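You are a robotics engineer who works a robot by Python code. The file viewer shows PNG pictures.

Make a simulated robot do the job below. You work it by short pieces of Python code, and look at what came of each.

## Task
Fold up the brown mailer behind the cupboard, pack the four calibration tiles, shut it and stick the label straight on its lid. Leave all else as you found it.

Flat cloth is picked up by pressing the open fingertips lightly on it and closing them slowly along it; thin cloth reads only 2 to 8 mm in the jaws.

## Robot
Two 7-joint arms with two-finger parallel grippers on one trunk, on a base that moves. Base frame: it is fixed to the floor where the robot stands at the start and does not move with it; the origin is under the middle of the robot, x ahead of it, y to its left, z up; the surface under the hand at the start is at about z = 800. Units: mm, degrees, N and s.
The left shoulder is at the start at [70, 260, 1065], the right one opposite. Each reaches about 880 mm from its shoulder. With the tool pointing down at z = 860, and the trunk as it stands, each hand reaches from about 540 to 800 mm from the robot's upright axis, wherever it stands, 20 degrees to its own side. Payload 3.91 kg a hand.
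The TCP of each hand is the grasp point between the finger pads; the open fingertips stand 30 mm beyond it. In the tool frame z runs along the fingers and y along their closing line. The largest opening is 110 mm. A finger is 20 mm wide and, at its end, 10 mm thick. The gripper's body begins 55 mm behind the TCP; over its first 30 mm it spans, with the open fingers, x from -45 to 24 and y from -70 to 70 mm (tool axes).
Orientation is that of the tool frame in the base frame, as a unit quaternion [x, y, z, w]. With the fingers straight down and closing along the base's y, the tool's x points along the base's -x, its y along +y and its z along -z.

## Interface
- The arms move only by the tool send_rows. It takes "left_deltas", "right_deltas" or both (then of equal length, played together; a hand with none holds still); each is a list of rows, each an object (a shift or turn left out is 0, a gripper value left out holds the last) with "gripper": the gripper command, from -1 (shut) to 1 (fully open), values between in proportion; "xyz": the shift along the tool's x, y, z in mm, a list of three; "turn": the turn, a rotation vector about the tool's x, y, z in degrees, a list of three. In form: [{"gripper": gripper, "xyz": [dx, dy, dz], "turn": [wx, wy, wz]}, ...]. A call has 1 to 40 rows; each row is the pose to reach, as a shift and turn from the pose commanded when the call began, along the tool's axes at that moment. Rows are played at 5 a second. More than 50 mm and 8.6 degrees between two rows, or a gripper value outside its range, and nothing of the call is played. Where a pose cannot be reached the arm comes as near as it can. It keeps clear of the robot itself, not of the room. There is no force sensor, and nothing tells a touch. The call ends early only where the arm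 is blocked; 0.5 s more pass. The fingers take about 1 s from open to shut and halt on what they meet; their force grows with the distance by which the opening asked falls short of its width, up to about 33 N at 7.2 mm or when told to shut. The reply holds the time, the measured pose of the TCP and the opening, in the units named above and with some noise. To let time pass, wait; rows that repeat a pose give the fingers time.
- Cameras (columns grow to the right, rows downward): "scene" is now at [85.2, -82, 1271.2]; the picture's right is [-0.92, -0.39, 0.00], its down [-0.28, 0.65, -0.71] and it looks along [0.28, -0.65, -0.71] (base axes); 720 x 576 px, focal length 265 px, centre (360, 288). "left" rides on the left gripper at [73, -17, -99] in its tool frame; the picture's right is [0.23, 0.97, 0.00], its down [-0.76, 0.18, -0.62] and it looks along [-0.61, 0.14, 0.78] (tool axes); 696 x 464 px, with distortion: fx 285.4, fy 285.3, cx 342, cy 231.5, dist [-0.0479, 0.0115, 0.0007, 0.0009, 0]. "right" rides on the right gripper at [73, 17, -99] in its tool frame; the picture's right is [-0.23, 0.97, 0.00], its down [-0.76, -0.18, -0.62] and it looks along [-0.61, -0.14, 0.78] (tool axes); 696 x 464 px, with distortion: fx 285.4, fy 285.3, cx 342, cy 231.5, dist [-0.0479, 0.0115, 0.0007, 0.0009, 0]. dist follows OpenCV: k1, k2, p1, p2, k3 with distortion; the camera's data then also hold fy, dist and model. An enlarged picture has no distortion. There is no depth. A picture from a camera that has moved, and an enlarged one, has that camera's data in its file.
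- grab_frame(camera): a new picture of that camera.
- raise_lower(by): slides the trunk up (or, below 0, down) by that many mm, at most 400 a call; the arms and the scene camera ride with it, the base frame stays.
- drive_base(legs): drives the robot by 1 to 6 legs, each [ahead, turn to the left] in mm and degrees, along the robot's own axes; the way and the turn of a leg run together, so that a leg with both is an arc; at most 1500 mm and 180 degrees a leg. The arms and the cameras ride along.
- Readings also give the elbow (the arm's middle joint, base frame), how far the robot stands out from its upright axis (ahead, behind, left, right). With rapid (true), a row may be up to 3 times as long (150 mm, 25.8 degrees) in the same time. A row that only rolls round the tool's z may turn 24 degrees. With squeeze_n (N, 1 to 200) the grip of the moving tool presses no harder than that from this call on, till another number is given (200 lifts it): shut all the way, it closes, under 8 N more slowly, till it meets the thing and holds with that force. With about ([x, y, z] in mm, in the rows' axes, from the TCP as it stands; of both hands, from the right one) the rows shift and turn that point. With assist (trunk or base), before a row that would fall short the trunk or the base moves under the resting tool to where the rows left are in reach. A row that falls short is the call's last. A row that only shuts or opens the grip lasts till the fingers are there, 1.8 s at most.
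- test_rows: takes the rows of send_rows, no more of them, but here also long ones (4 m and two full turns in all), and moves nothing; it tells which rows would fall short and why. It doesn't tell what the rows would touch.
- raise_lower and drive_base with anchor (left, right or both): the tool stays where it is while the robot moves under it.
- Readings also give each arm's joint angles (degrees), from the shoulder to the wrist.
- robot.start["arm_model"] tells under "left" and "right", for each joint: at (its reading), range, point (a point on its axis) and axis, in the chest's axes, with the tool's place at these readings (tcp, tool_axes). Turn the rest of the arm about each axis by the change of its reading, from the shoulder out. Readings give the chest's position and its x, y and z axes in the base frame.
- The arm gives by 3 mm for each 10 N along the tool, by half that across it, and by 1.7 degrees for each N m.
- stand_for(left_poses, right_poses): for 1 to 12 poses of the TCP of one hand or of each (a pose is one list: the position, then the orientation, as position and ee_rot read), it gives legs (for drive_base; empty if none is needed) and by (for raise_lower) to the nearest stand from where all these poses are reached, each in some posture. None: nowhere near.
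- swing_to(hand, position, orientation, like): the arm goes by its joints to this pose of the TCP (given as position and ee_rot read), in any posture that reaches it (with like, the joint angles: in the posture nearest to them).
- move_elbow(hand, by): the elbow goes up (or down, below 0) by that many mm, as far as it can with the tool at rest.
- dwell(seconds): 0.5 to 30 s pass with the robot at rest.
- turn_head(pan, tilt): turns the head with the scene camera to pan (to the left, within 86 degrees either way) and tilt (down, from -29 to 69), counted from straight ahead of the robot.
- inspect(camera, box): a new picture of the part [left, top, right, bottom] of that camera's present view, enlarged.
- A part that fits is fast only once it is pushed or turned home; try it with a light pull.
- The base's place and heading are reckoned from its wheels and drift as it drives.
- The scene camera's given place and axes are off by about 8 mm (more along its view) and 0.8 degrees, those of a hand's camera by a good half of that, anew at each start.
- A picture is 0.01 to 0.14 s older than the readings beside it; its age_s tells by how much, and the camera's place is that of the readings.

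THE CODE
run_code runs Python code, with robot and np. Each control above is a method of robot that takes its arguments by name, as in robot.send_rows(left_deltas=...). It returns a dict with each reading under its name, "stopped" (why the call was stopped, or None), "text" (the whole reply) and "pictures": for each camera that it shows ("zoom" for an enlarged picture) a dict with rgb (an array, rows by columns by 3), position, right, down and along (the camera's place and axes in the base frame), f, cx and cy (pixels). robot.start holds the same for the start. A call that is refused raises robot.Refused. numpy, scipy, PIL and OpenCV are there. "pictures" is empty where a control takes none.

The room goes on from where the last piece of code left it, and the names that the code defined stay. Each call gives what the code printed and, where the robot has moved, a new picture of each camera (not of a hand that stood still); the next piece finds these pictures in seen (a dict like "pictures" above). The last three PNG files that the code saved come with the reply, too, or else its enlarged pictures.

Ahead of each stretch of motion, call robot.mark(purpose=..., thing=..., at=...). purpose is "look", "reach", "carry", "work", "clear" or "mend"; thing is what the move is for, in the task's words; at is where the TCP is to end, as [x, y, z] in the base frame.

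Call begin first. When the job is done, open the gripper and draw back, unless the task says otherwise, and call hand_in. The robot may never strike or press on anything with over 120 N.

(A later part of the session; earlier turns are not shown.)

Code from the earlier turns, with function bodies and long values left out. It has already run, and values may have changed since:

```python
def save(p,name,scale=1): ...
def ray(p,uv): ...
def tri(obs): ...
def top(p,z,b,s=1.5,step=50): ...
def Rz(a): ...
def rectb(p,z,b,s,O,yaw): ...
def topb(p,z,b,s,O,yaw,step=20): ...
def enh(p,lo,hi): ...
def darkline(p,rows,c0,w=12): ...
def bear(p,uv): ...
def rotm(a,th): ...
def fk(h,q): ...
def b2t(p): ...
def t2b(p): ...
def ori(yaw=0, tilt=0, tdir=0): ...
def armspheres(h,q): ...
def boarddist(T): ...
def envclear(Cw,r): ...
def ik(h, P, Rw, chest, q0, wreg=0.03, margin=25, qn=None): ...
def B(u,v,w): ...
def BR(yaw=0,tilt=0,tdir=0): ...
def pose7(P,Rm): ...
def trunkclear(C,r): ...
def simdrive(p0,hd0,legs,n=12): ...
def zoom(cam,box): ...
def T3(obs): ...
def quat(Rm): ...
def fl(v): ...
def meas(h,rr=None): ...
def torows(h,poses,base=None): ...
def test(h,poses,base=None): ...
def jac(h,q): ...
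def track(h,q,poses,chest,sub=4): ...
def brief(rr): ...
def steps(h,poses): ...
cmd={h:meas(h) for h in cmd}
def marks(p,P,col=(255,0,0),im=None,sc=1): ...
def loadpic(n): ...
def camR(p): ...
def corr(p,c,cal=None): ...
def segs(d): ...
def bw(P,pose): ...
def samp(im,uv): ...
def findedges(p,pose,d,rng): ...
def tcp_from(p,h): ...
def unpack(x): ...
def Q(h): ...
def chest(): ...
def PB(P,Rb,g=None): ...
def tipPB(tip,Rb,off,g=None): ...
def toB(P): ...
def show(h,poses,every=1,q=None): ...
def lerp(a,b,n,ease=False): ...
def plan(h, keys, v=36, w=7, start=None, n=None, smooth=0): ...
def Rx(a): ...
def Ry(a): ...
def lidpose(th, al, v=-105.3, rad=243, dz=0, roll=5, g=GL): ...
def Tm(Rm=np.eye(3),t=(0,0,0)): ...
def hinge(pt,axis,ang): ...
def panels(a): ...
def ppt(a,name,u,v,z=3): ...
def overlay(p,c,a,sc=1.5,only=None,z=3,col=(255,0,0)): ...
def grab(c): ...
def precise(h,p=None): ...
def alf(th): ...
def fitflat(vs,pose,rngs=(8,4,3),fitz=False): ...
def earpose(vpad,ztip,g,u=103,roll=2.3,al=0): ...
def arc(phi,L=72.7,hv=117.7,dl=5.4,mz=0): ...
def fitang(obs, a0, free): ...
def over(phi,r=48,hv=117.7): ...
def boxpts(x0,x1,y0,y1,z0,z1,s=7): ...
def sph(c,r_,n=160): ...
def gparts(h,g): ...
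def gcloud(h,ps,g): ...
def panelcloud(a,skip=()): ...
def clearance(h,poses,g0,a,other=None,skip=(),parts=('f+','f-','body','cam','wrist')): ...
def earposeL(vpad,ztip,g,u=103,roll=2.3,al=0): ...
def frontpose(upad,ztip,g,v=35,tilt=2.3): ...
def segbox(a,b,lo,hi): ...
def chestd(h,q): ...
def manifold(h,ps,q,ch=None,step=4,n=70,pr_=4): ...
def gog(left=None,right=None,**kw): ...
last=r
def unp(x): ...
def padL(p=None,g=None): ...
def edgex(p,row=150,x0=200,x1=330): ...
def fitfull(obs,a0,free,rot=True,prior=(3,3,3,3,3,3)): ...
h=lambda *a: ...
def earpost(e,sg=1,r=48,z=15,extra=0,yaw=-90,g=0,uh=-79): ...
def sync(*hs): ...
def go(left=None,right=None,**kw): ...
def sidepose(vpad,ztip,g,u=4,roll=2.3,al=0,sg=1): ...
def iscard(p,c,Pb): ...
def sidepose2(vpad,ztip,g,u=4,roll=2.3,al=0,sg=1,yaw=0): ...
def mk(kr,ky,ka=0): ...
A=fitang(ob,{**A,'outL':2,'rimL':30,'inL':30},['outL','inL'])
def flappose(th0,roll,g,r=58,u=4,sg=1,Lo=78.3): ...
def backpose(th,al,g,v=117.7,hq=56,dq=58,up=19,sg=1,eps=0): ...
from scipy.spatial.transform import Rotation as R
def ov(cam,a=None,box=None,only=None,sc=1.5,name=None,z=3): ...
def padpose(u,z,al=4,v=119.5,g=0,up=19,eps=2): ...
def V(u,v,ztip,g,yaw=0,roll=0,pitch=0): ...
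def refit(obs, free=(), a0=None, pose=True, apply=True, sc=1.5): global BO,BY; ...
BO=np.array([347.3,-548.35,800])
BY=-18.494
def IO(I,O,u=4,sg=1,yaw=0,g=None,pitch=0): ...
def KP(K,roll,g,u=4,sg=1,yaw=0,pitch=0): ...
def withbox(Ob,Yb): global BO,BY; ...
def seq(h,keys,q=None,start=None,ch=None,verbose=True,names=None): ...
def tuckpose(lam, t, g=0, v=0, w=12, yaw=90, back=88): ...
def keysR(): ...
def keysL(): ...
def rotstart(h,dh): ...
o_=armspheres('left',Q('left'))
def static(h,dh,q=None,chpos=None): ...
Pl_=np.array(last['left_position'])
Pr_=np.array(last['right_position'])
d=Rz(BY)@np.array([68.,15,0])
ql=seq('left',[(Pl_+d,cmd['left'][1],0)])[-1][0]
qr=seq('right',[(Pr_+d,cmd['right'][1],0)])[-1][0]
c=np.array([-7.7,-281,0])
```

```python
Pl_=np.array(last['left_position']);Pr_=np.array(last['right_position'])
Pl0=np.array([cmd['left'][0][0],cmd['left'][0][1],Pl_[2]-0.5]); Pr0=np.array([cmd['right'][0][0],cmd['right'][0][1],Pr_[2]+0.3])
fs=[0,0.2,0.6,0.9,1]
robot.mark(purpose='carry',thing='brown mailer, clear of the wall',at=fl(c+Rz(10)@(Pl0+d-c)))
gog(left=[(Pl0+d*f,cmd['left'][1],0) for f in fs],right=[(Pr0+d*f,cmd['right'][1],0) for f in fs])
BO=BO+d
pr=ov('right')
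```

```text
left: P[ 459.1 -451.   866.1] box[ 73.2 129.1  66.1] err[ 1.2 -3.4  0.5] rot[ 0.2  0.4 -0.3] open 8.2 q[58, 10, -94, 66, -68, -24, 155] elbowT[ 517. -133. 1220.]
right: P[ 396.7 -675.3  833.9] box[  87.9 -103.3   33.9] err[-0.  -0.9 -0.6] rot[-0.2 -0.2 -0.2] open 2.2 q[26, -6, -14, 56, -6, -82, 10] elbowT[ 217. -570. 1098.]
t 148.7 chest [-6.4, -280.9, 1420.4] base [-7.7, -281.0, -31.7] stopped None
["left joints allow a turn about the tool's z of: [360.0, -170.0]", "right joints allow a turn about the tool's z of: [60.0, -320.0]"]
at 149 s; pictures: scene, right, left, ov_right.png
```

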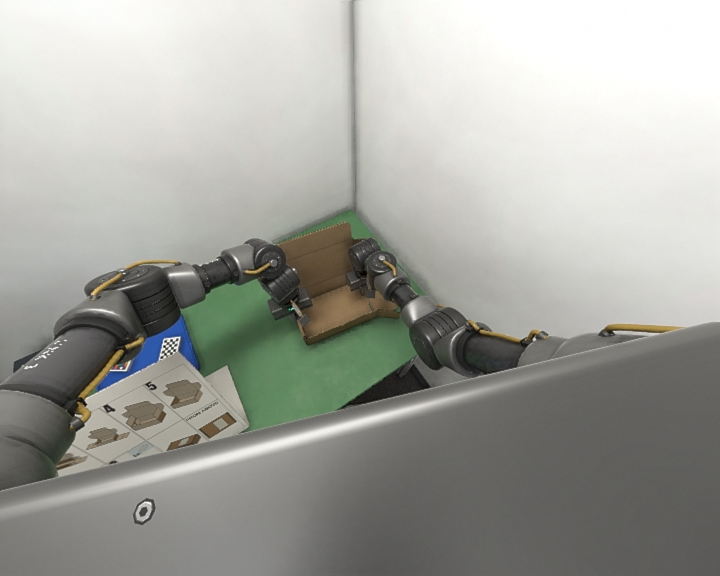

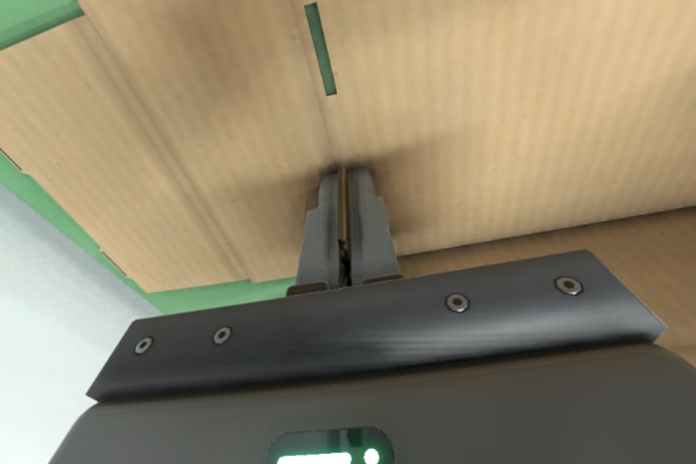

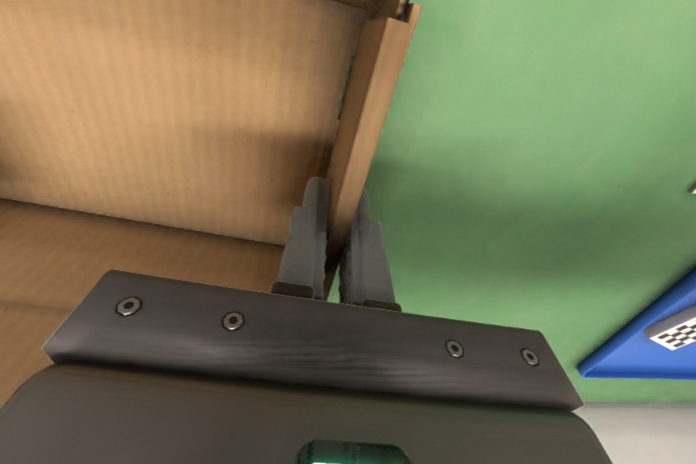

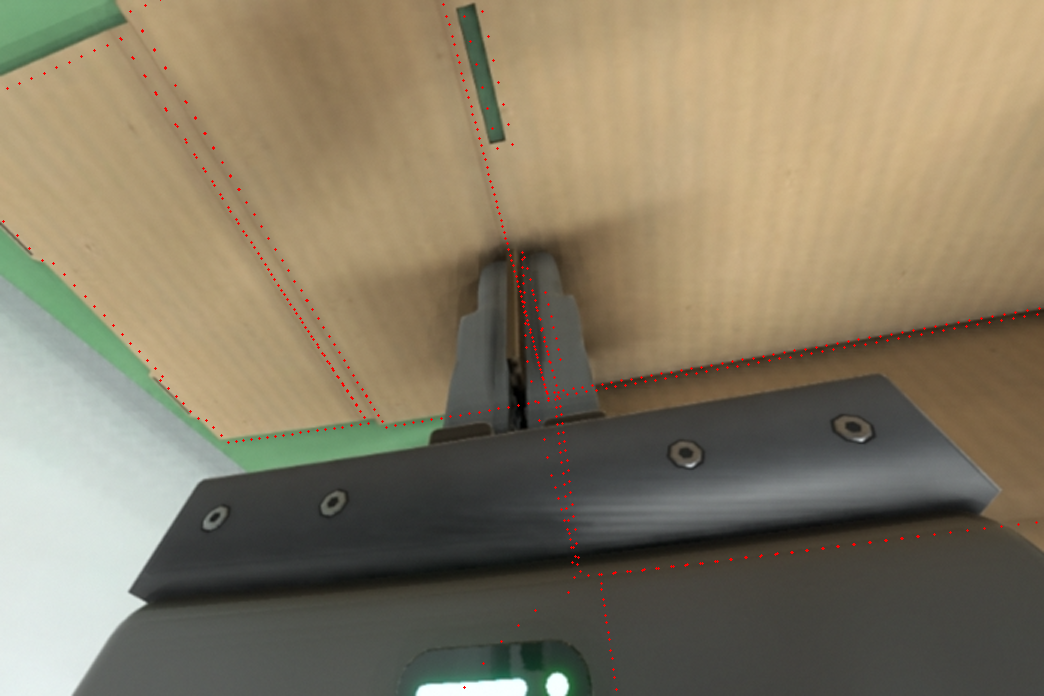

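```python
def drive(legs,carry=False,**kw):
    global last,BO,BY
    b0=np.array(last['robot x, y, heading'],float)
    rr=robot.drive_base(legs=legs,**kw); last=rr
    b1=np.array(rr['robot x, y, heading'],float)
    Rm=Rz(b1[2]-b0[2]); f=lambda X: np.r_[b1[:2],0]+Rm@(np.array(X)-np.r_[b0[:2],0])
    for hh in ('left','right'):
        if kw.get('anchor') in (hh,'both'): continue
        cmd[hh]=(f(cmd[hh][0]),Rm@cmd[hh][1])
    if carry: BO=f(BO); BY=BY+b1[2]-b0[2]
    brief(rr)
    return rr
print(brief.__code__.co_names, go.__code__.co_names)
rr=drive([[0,10]],carry=True)
print(BO,BY,b2t(BO))
pz=ov('scene',box=[250,195,460,380]); pl=ov('left'); pr=ov('right')
```

```text
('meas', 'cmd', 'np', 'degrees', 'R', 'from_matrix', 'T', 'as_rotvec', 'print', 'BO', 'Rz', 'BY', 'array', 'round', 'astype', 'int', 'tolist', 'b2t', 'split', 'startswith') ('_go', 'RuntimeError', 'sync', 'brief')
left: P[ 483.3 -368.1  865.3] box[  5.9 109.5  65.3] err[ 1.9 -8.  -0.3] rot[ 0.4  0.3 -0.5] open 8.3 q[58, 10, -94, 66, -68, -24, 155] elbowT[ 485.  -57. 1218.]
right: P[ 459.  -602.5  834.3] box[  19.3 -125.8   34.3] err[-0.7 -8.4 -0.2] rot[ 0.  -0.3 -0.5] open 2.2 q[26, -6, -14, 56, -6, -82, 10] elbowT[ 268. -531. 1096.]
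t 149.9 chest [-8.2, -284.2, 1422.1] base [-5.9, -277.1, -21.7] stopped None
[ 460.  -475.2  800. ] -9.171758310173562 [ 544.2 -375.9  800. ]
at 150 s; pictures: scene, right, left, ov_scene.png, ov_left.png, ov_right.png
```

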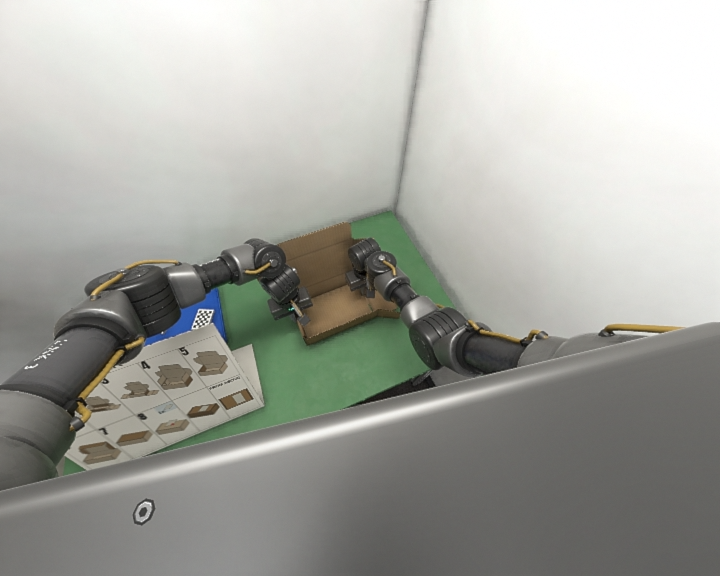

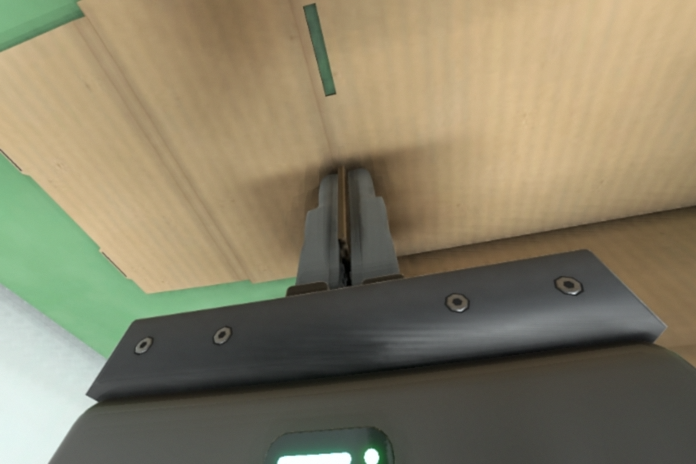

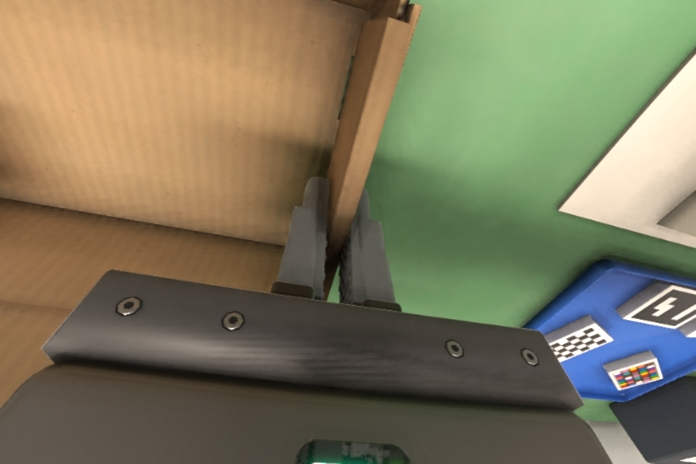

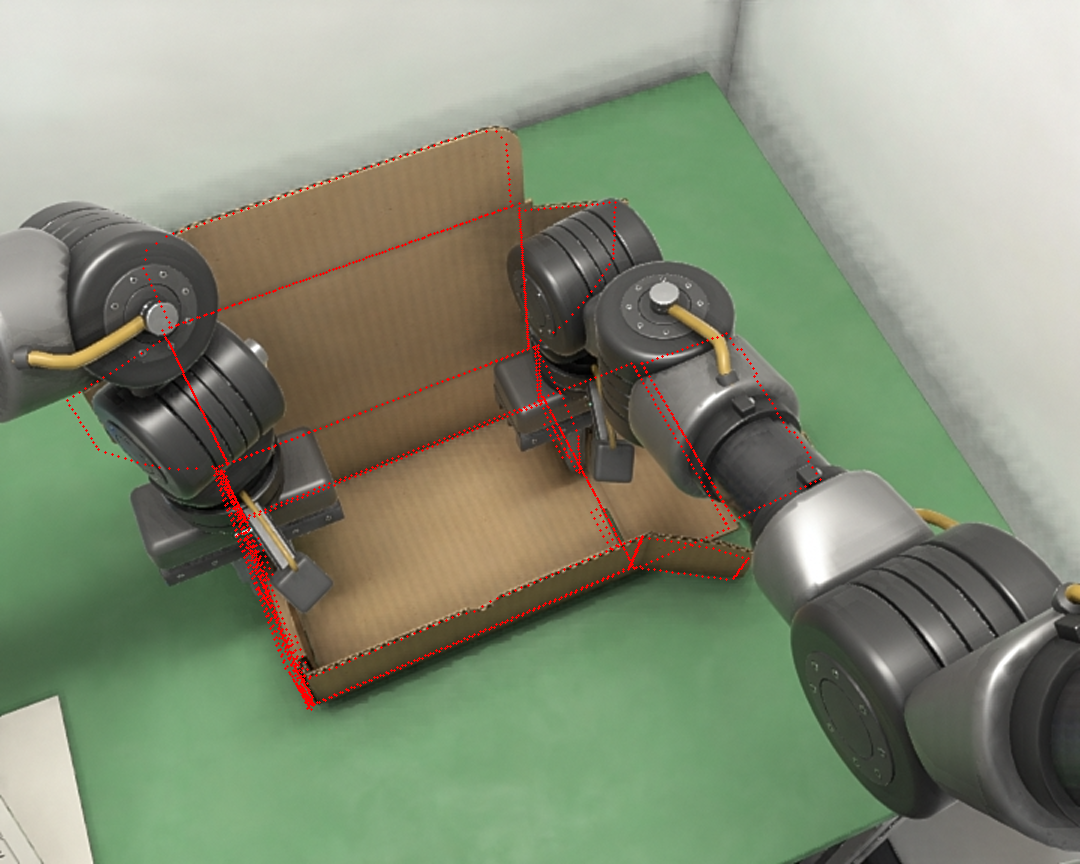

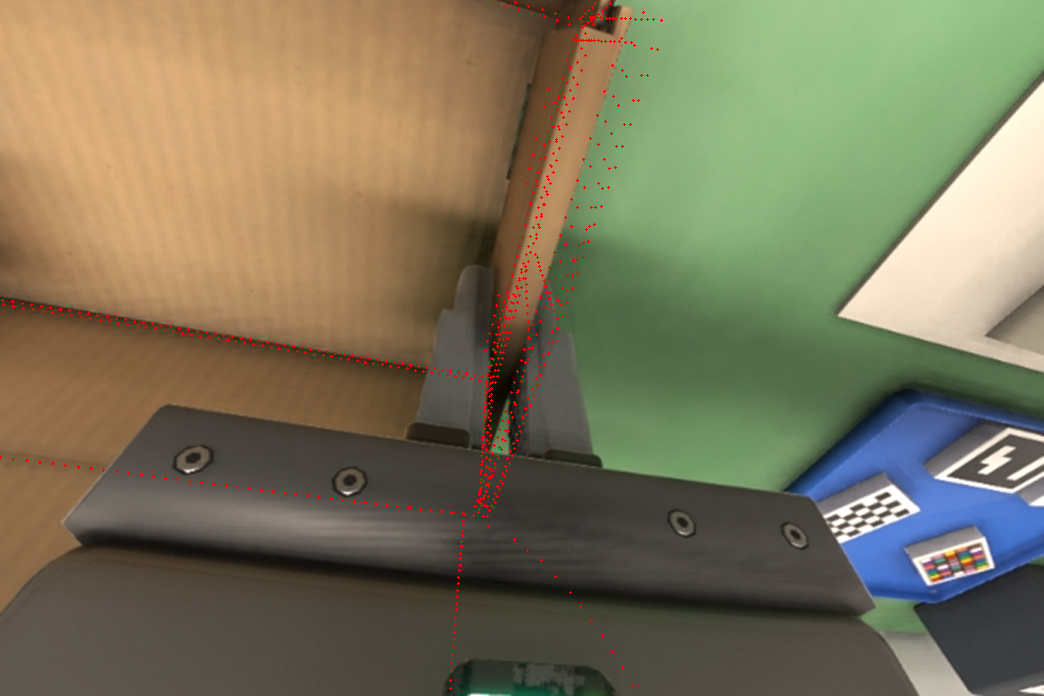

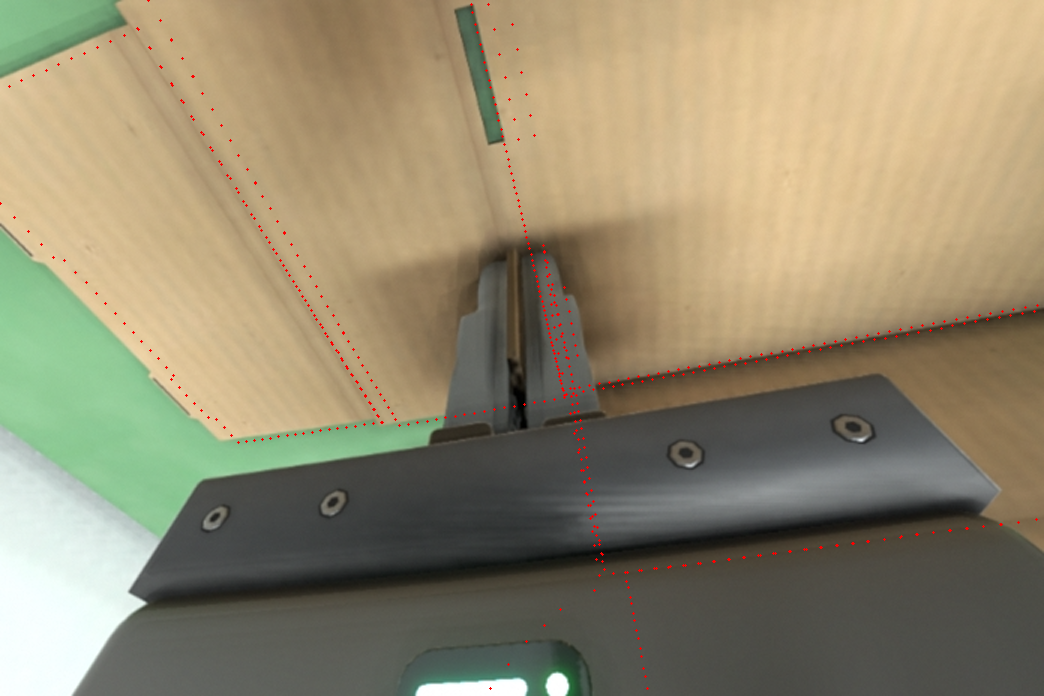

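```python
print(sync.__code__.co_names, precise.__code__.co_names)
for hh in ('left','right'):
    pp=precise(hh); print(hh,pp[0].round(1),toB(pp[0]).round(1))
sync('left','right')
obs=[('right',pr,'base',-25,-112.3,3,(503,141)),('right',pr,'base',-56.5,-112.3,3,(471,4)),('right',pr,'inR',71.3,-276.4,3,(218,440)),('right',pr,'outR',-78,-196.3,3,(117,5)),
     ('left',pl,'base',-25,112.3,3,(508,179)),('left',pl,'base',-56.5,112.3,3,(527,84))]
refit(obs)
print(BO,BY,b2t(BO),toB(cmd['left'][0]),toB(cmd['right'][0]))
print(np.degrees(R.from_matrix(V(0,0,0,0)[1].T@cmd['left'][1]).as_rotvec()),np.degrees(R.from_matrix(V(0,0,0,0)[1].T@cmd['right'][1]).as_rotvec()))
```

```text
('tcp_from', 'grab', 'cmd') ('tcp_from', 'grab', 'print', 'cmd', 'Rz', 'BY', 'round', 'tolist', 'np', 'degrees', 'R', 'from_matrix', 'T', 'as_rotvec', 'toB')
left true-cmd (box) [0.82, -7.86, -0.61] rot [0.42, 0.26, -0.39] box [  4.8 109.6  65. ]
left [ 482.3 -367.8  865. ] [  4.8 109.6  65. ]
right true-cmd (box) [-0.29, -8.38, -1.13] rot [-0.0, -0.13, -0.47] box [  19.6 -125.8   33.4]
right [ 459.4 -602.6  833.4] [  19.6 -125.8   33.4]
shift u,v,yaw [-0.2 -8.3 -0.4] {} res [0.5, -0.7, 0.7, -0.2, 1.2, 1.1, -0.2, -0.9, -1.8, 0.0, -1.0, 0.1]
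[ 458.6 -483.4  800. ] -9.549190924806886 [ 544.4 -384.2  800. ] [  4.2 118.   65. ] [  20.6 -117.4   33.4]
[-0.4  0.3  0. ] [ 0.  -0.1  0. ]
at 150 s; pictures: none, as the robot has not moved
```

```python
def beR(e,g,pitch,r=52,z=15,ex=1.0):
    H=np.array([76.5+z*np.tan(np.radians(3)),-117.7]); er=np.radians(e)
    C=H+r*np.array([-np.sin(er),-np.cos(er)])+1.4*np.array([np.cos(er),-np.sin(er)])
    return V(C[0]-10*np.cos(np.radians(pitch))+ex,C[1]+g/2,z,g,pitch=pitch)
Rp=[V(20.6,-114,7,14),beR(92,30,-1,r=48,z=12),beR(108,46,-4),beR(126,62,-9),beR(143,66,-15),beR(157,66,-19),beR(166.5,66,-21)]
show('right',Rp); 
for q_,e in zip(Rp,(88,92,108,126,143,157,166.5)):
    clearance('right',[q_,q_],q_[2],dict(A,ebR=e),skip=('ebR',))
Pl_,Rl_=cmd['left']
Lp=[(Pl_+np.array([0,0,-9.]),Rl_,0)]
print(test('right',Rp))
```

```text
r 0 [  21. -114.   37.] [26, -6, -15, 55, -6, -82, 10] e 0.0 clr [150, 259, 815, 341, 85] trunk 24
r 1 [  20. -102.   42.] [25, -7, -16, 58, -5, -83, 11] e 0.0 clr [155, 263, 803, 329, 90] trunk 23
r 2 [ 16. -80.  45.] [23, -7, -19, 62, -4, -82, 12] e 0.0 clr [161, 277, 781, 305, 93] trunk 21
r 3 [ 21. -57.  45.] [21, -7, -24, 64, -2, -77, 15] e 0.0 clr [164, 286, 758, 281, 93] trunk 20
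r 4 [ 28. -44.  44.] [20, -6, -28, 65, 1, -72, 16] e 0.0 clr [163, 288, 745, 267, 90] trunk 21
r 5 [ 37. -37.  43.] [20, -6, -31, 65, 3, -67, 17] e 0.1 clr [162, 285, 738, 260, 82] trunk 22
r 6 [ 45. -34.  43.] [21, -6, -32, 63, 3, -65, 17] e 0.0 clr [163, 280, 735, 258, 78] trunk 21
right {'f+': (6, 'base', 1), 'f-': (6, 'base', 1), 'body': (15, 'dfR', 1), 'table': (92, 'body', 0), 'cam': (48, 'front', 1), 'wrist': (6, 'lid', 0)}
right {'f+': (11, 'base', 1), 'f-': (10, 'outR', 0), 'body': (17, 'lid', 0), 'table': (97, 'body', 1), 'cam': (50, 'front', 0), 'wrist': (11, 'tuck', 1)}
right {'f+': (13, 'base', 1), 'f-': (13, 'base', 1), 'body': (25, 'lid', 1), 'table': (98, 'body', 0), 'cam': (47, 'front', 0), 'wrist': (24, 'lid', 0)}
right {'f+': (12, 'base', 0), 'f-': (12, 'base', 0), 'body': (27, 'lid', 0), 'table': (95, 'body', 0), 'cam': (38, 'front', 1), 'wrist': (36, 'tuck', 1)}
right {'f+': (11, 'base', 0), 'f-': (11, 'base', 0), 'body': (29, 'lid', 1), 'table': (91, 'body', 1), 'cam': (26, 'front', 1), 'wrist': (47, 'tuck', 0)}
right {'f+': (10, 'base', 0), 'f-': (10, 'base', 0), 'body': (25, 'lid', 0), 'table': (88, 'body', 1), 'cam': (19, 'front', 0), 'wrist': (49, 'lid', 0)}
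right {'f+': (10, 'base', 0), 'f-': (10, 'base', 0), 'body': (21, 'lid', 0), 'table': (86, 'body', 1), 'cam': (18, 'front', 0), 'wrist': (47, 'lid', 1)}
every row is in reach
at 150 s; pictures: scene
```

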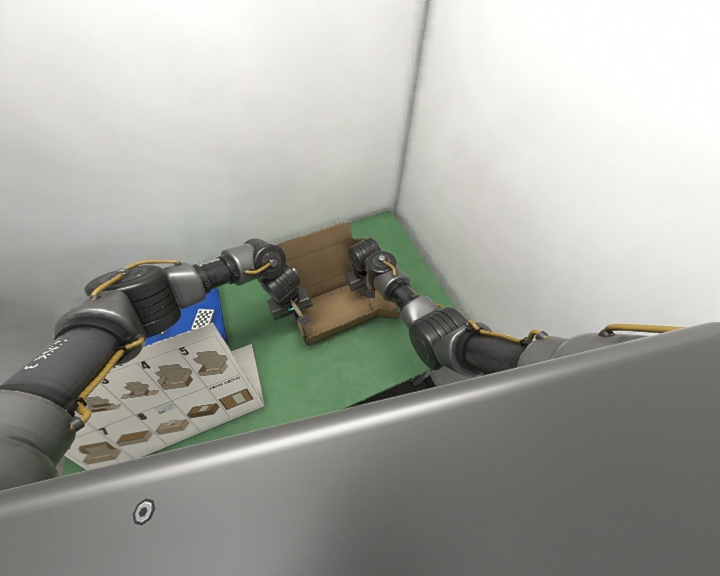

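```python
Rp=[V(20.6,-116.5,4,12),beR(92,26,-2,r=52,z=11),beR(108,40,-4),beR(126,50,-8),beR(143,50,-13),beR(157,50,-16),beR(166.5,50,-18)]
robot.mark(purpose='work',thing='right back ear of the brown mailer',at=fl(Rp[-1][0]))
gog(left=Lp,right=Rp,squeeze_n=200)
A.update(ebR=166.5)
pz=ov('scene',box=[270,245,410,365]); pr=ov('right')
```

```text
left: P[ 483.7 -368.2  864.8] box[  5.7 117.8  64.8] err[ 1.5 -0.2  8.8] rot[-0.1  0.1 -0.1] open 8.3 q[58, 10, -94, 65, -68, -24, 154] elbowT[ 484.  -63. 1220.]
right: P[ 493.7 -527.9  845.9] box[ 42.  -38.   45.9] err[-4.   4.4  2.4] rot[0.2 0.  0.2] open 50.0 q[22, -7, -29, 63, 1, -68, 16] elbowT[ 241. -516. 1086.]
t 151.8 chest [-10.5, -278.6, 1422.0] base [-5.9, -277.1, -21.7] stopped None
["left joints allow a turn about the tool's z of: [350.0, -160.0]", "right joints allow a turn about the tool's z of: [10.0, -330.0]"]
at 152 s; pictures: scene, right, ov_scene.png, ov_right.png
```

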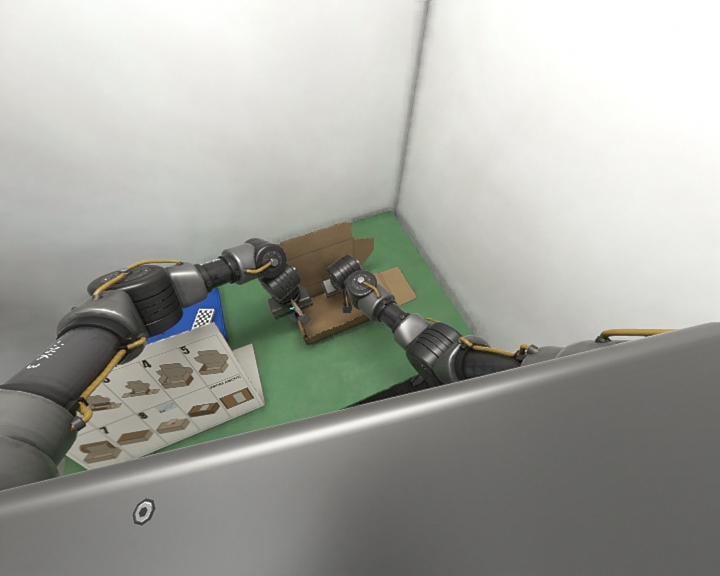

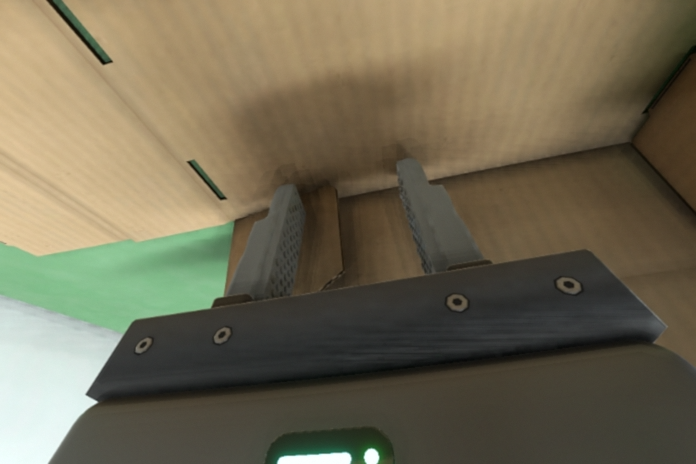

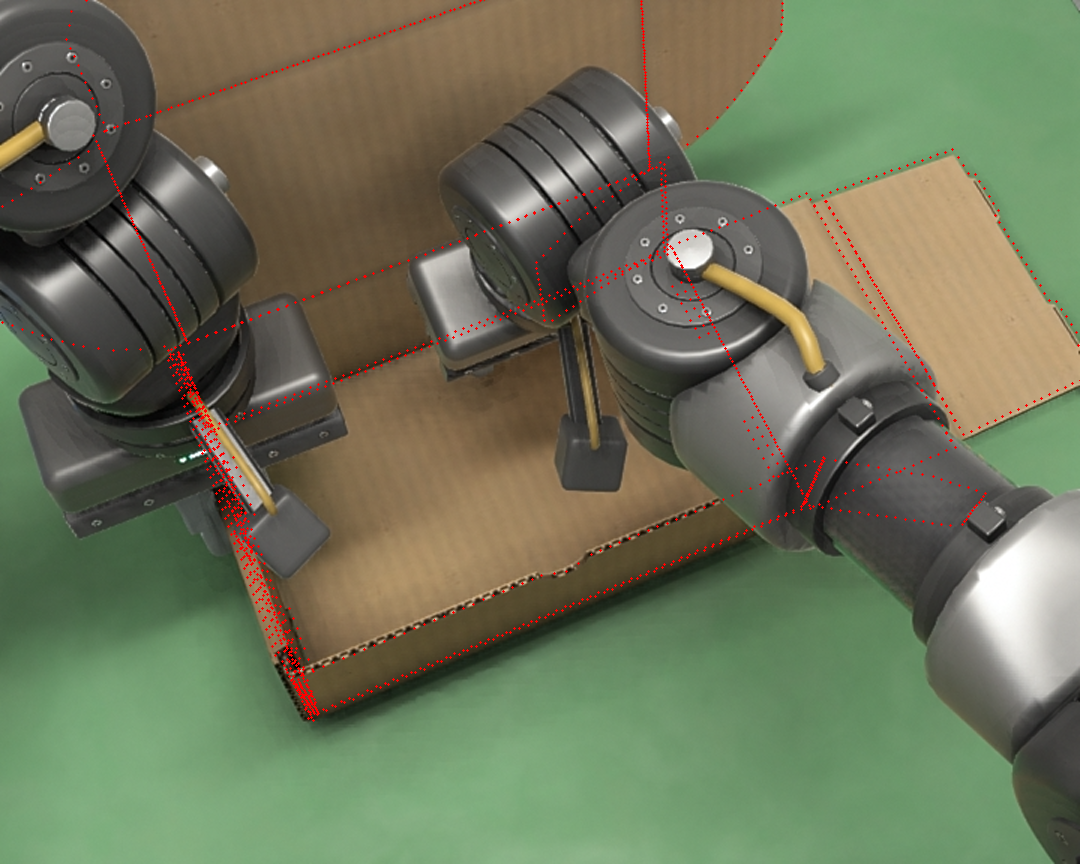

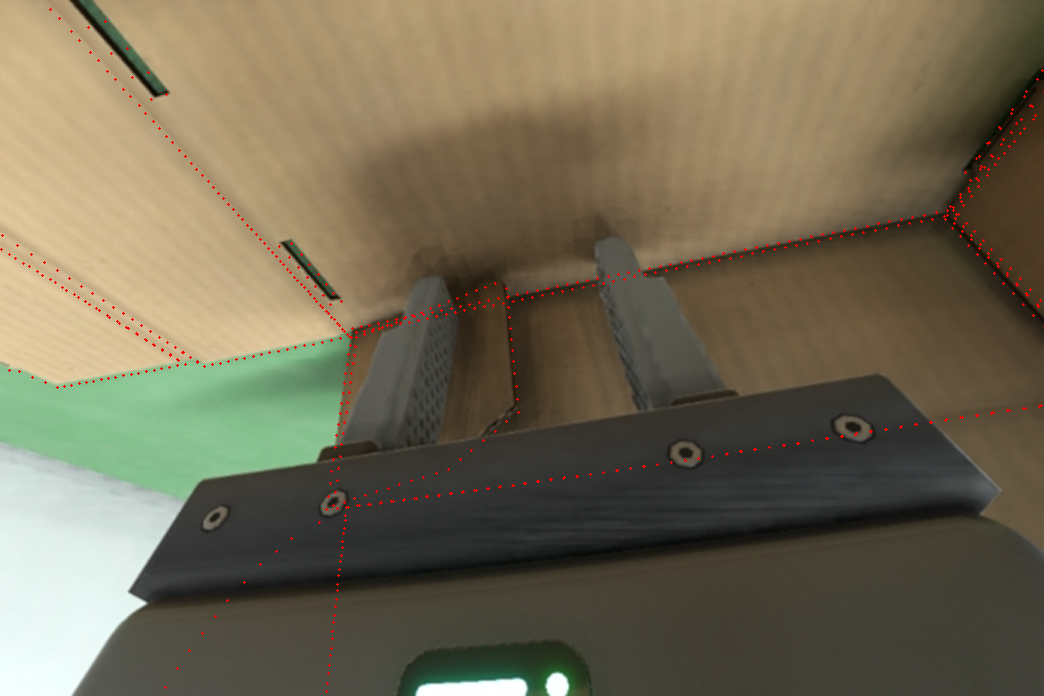

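```python
z1=zoom('right',[596,30,696,170]); save(z1,'a.png',1.5)
im=np.asarray(z1['rgb']).astype(float); im=np.clip((im/255)**0.55*255*1.2,0,255).astype(np.uint8)
from PIL import Image
Image.fromarray(im).resize((im.shape[1]*3//2,im.shape[0]*3//2)).save('b.png')
```

```text
at 152 s; pictures: a.png, b.png
```

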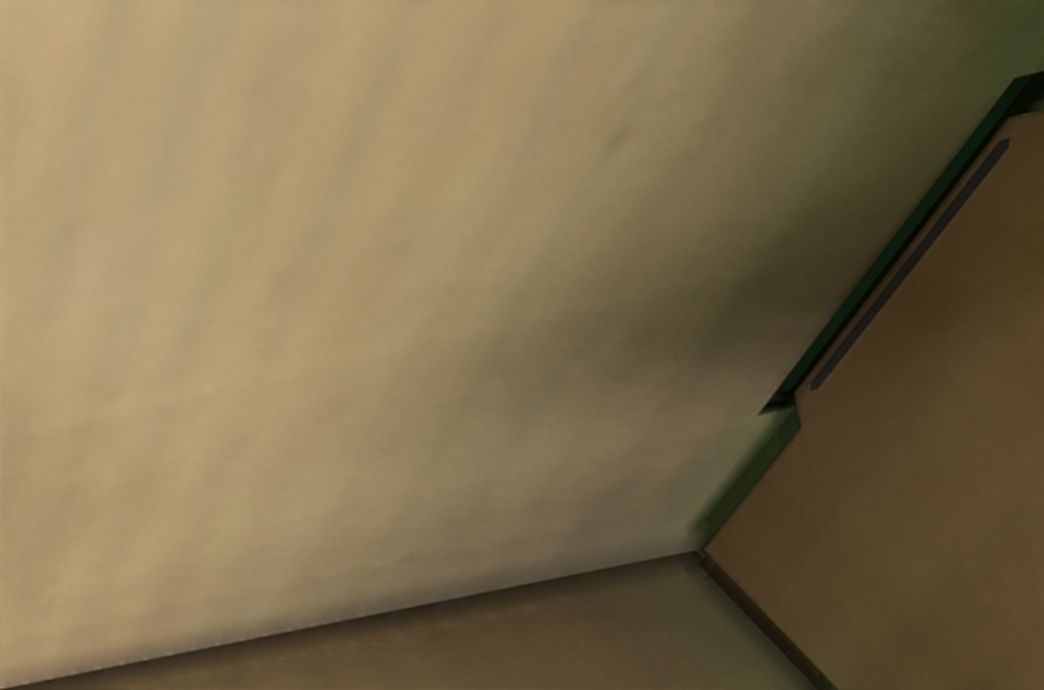

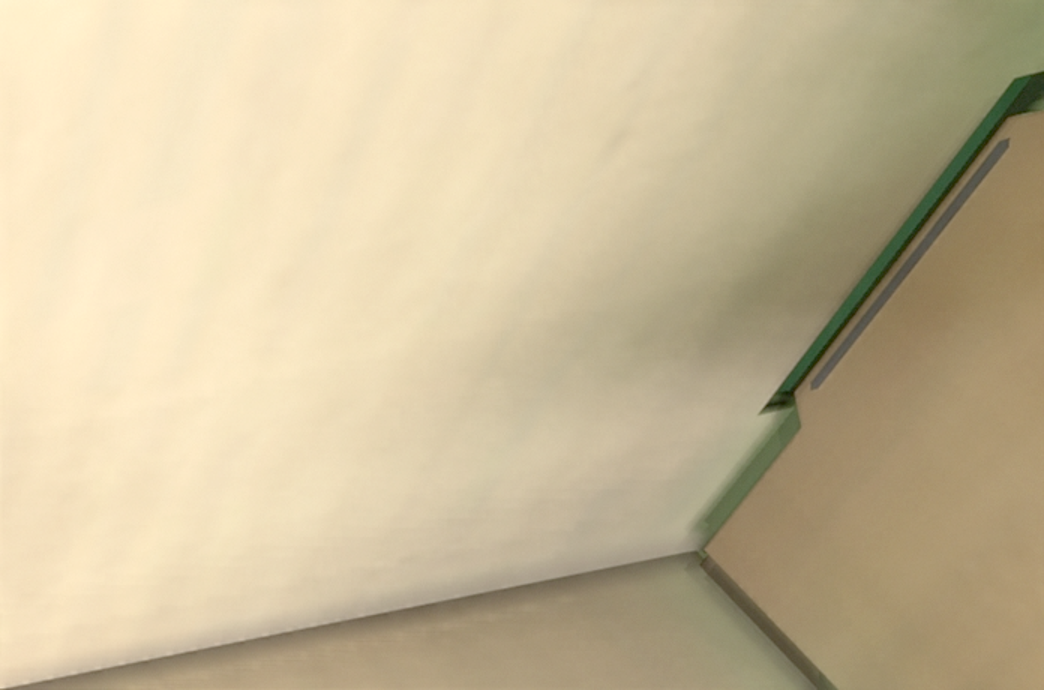

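```python
def rayB(p_,cam,uv,sc=1.5):
    pc=corr(p_,cam); d_=np.array(ray(pc,np.array(uv,float)/sc)).ravel()
    if d_.size==6: d_=d_[3:]
    return toB(np.array(pc['position'])),Rz(BY).T@d_
def onplane(p_,cam,uv,ax,val,sc=1.5):
    o,d_=rayB(p_,cam,uv,sc); return o+d_*(val-o[ax])/d_[ax]
print(rayB(z1,'right',(760,413)))
s1=onplane(z1,'right',(760,413),2,2.7); s2=onplane(z1,'right',(1015,78),2,2.7); print('slot inner edge',s1.round(1),s2.round(1))
v0=(s1[1]+s2[1])/2
for dv in (0.5,1.2,2):
  print('dv',dv,[onplane(z1,'right',uv,1,v0+dv).round(1).tolist() for uv in ((795,395),(1008,117),(800,427),(706,553),(815,388),(1008,143))])
print('corner',onplane(z1,'right',(697,551),2,2.7).round(1))
```

```text
(array([-55. , -26.8, 117.7]), array([ 0.5,  0.7, -0.5]))
slot inner edge [ 56.1 111.3   2.7] [ 24.6 111.4   2.7]
dv 0.5 [[53.3, 111.9, 4.1], [27.3, 111.9, 4.0], [55.2, 111.9, 6.8], [70.5, 111.9, 7.3], [51.7, 111.9, 5.4], [28.7, 111.9, 5.5]]
dv 1.2 [[53.8, 112.6, 3.6], [27.7, 112.6, 3.5], [55.8, 112.6, 6.2], [71.1, 112.6, 6.7], [52.2, 112.6, 4.8], [29.1, 112.6, 4.9]]
dv 2 [[54.4, 113.4, 2.9], [28.1, 113.4, 2.8], [56.4, 113.4, 5.6], [71.9, 113.4, 6.1], [52.9, 113.4, 4.2], [29.6, 113.4, 4.3]]
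corner [ 75.1 116.3   2.7]
at 152 s; pictures: none, as the robot has not moved
```

```python
Pl_,Rl_=cmd['left']
robot.mark(purpose='work',thing='press the left inner wall of the brown mailer down into its slots',at=fl(Pl_+np.array([0,0,-2.])))
gog(left=[(Pl_+np.array([0,0,-4.]),Rl_,0),(Pl_+np.array([0,0,-9.]),Rl_,0)],squeeze_n=14)
print(last['text'][-300:])
z1=zoom('right',[596,30,696,170]); 
def bright(z,name,sc=1.5,gm=0.6):
    im=np.asarray(z['rgb']).astype(float); im=np.clip((im/255)**gm*255*1.1,0,255).astype(np.uint8)
    Image.fromarray(im).resize((int(im.shape[1]*sc),int(im.shape[0]*sc)),Image.BICUBIC).save(name)
bright(z1,'b.png')
```

```text
left: P[ 482.7 -367.9  856.4] box[  4.7 117.9  56.4] err[ 0.4 -0.1  9.4] rot[-0.3 -0.6  0.2] open 9.2 q[57, 9, -94, 64, -66, -24, 153] elbowT[ 482.  -60. 1215.]
right: P[ 495.5 -529.6  844.8] box[ 44.1 -39.4  44.8] err[-1.9  3.1  1.3] rot[ 0.2 -0.1  0.3] open 50.0 q[22, -7, -29, 63, 1, -68, 16] elbowT[ 240. -517. 1080.]
t 152.5 chest [-8.7, -280.5, 1421.2] base [-5.9, -277.1, -21.7] stopped None
["left joints allow a turn about the tool's z of: [350.0, -160.0]"]
of: [350.0, -160.0]
trunk travel left (down, up): [-931.0, 9.0]
robot x, y, heading: [-5.9, -277.1, -21.7]
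stands out: [586.0, 284.0, 363.0, 323.0]
chest position: [-8.7, -280.5, 1421.2]
chest axes: [[0.929, -0.37, 0.0018], [0.37, 0.929, 0.0001], [-0.0017, 0.0005, 1.0]]
head pan, tilt: [-12.0, 60.1]
at 153 s; pictures: scene, left, b.png
```

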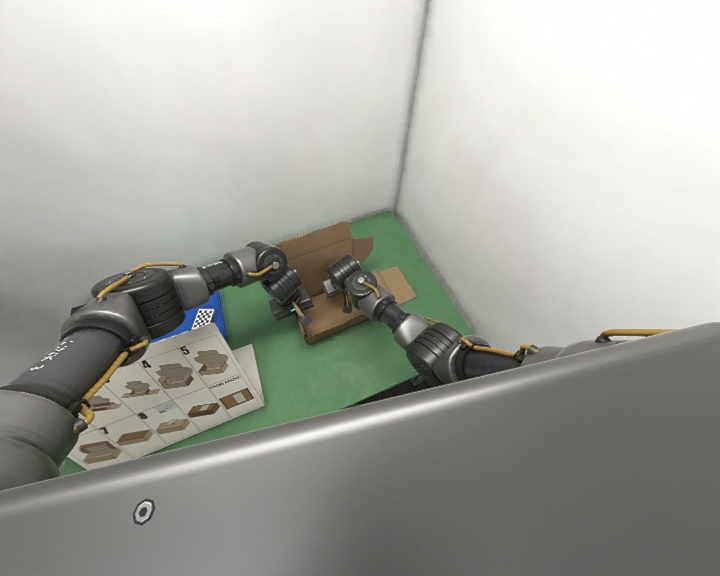

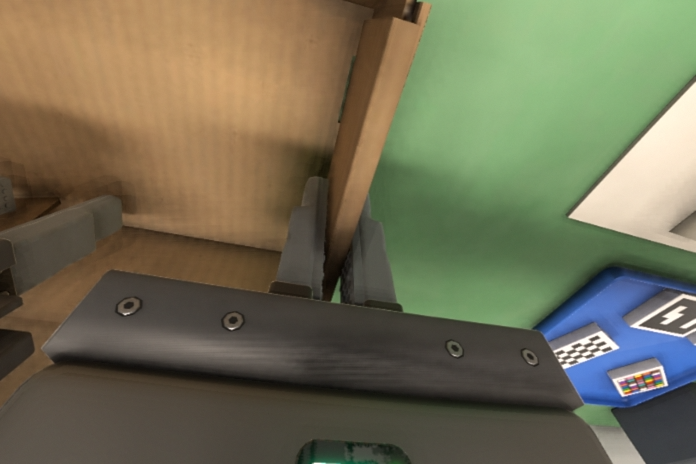

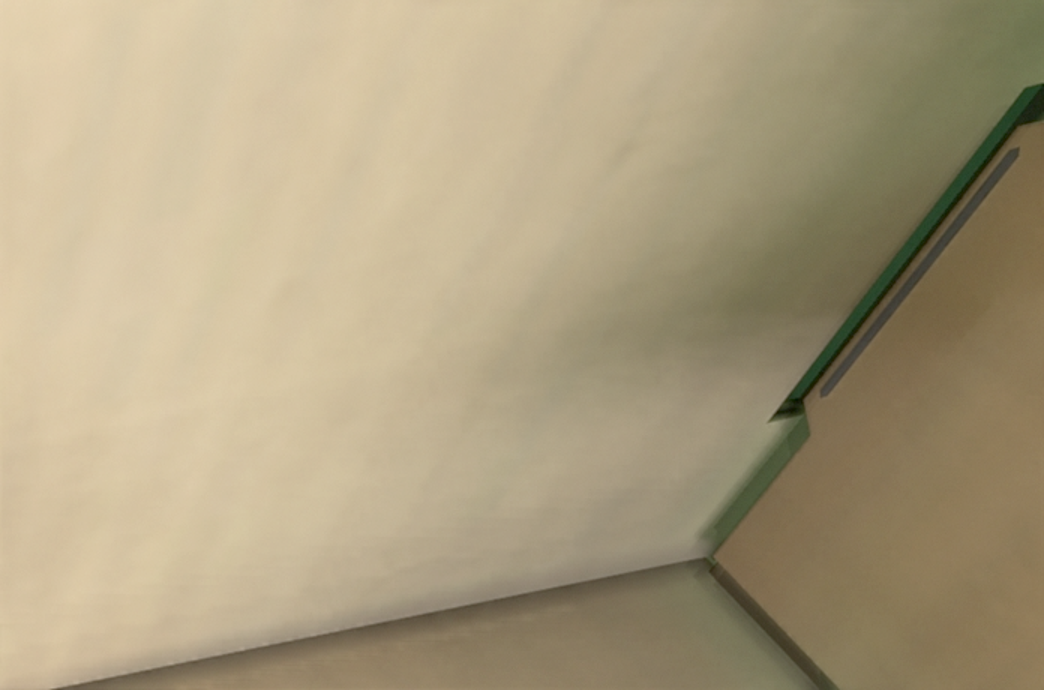

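```python
Pl_,Rl_=cmd['left']
gog(left=[(Pl_+np.array([0,0,0.5]),Rl_,0),(Pl_+np.array([0,0,-6.]),Rl_,0),(Pl_+np.array([0,0,-12.]),Rl_,0),(Pl_+np.array([0,0,-17.]),Rl_,0)],squeeze_n=200)
print(last['text'][:60],last['text'][-200:])
z1=zoom('right',[586,30,696,170]); bright(z1,'b.png')
```

```text
left: P[ 490.3 -372.1  853.7] box[ 12.8 115.   53.7] err[ 8.6 -2.9 23.7] rot[-0.2 -0.2  0.5] open 8.4 q[57, 9, -94, 62, -66, -24, 152] elbowT[ 485.  -65. 1215.]
right: P[ 497.7 -531.8  842. ] box[ 46.6 -41.2  42. ] err[ 0.6  1.2 -1.5] rot[0.1 0.2 0.3] open 50.0 q[22, -7, -29, 63, 1, -68, 16] elbowT[ 239. -517. 1080.]
t 154.0 chest [-3.5, -281.7, 1420.9] base [-5.6, -277.2, -21.8] stopped stopped in row 4 (left hand): the arm was blocked; the commanded pose is now the measured one
["left joints allow a turn about the tool's z of: [350.0, -160.0]", 'stopped in row 4 (left hand): the arm was blocked; the commanded pose is now the measured one']
Traceback (most recent call last):
  File "code122", line 2, in <module>
    gog(left=[(Pl_+np.array([0,0,0.5]),Rl_,0),(Pl_+np.array([0,0,-6.]),Rl_,0),(Pl_+np.array([0,0,-12.]),Rl_,0),(Pl_+np.array([0,0,-17.]),Rl_,0)],squeeze_n=200)
    ~~~^^^^^^^^^^^^^^^^^^^^^^^^^^^^^^^^^^^^^^^^^^^^^^^^^^^^^^^^^^^^^^^^^^^^^^^^^^^^^^^^^^^^^^^^^^^^^^^^^^^^^^^^^^^^^^^^^^^^^^^^^^^^^^^^^^^^^^^^^^^^^^^^^^^^^^^^
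  File "code56", line 9, in gog
    return go(left,right,**kw)
  File "code75", line 7, in go
    try: rr=_go(left,right,**kw)
            ~~~^^^^^^^^^^^^^^^^^
  File "code27", line 20, in go
    if rr['stopped']: raise RuntimeError('stopped: '+str(rr['stopped']))
                      ^^^^^^^^^^^^^^^^^^^^^^^^^^^^^^^^^^^^^^^^^^^^^^^^^^
RuntimeError: stopped: stopped in row 4 (left hand): the arm was blocked; the commanded pose is now the measured one
at 154 s; pictures: scene, left
```

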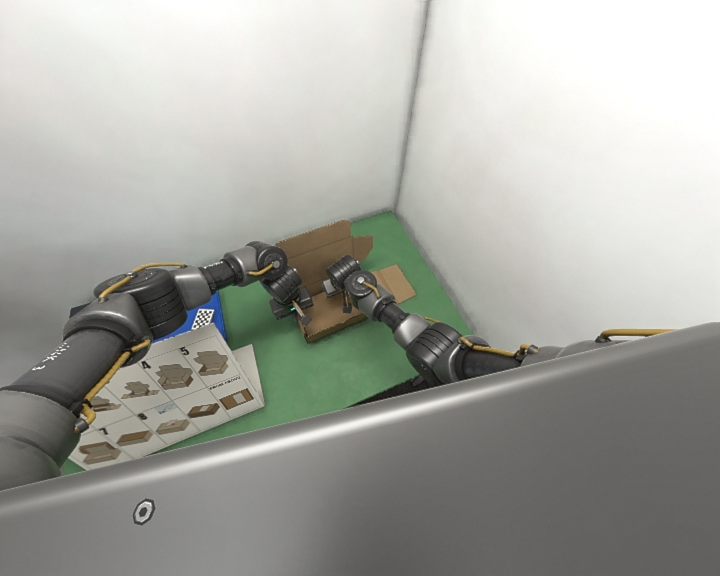

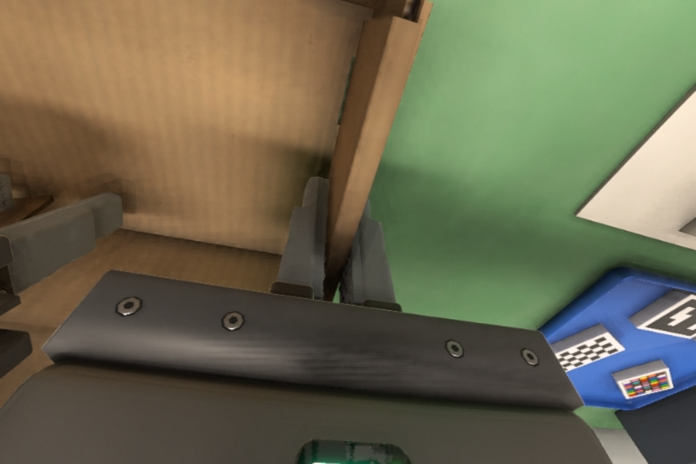

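```python
z1=zoom('right',[586,30,696,170]); bright(z1,'b.png')
for hh in ('left','right'): precise(hh)
pz=ov('scene',box=[270,245,410,365]); pr=ov('right')
```

```text
left true-cmd (box) [0.53, -0.06, 0.0] rot [-0.0, -0.0, -0.11] box [  9.2 114.7  54.1]
right true-cmd (box) [0.0, 0.0, 0.0] rot [0.0, 0.0, 0.0] box [ 44.7 -39.   42.3]
at 154 s; pictures: b.png, ov_scene.png, ov_right.png
```

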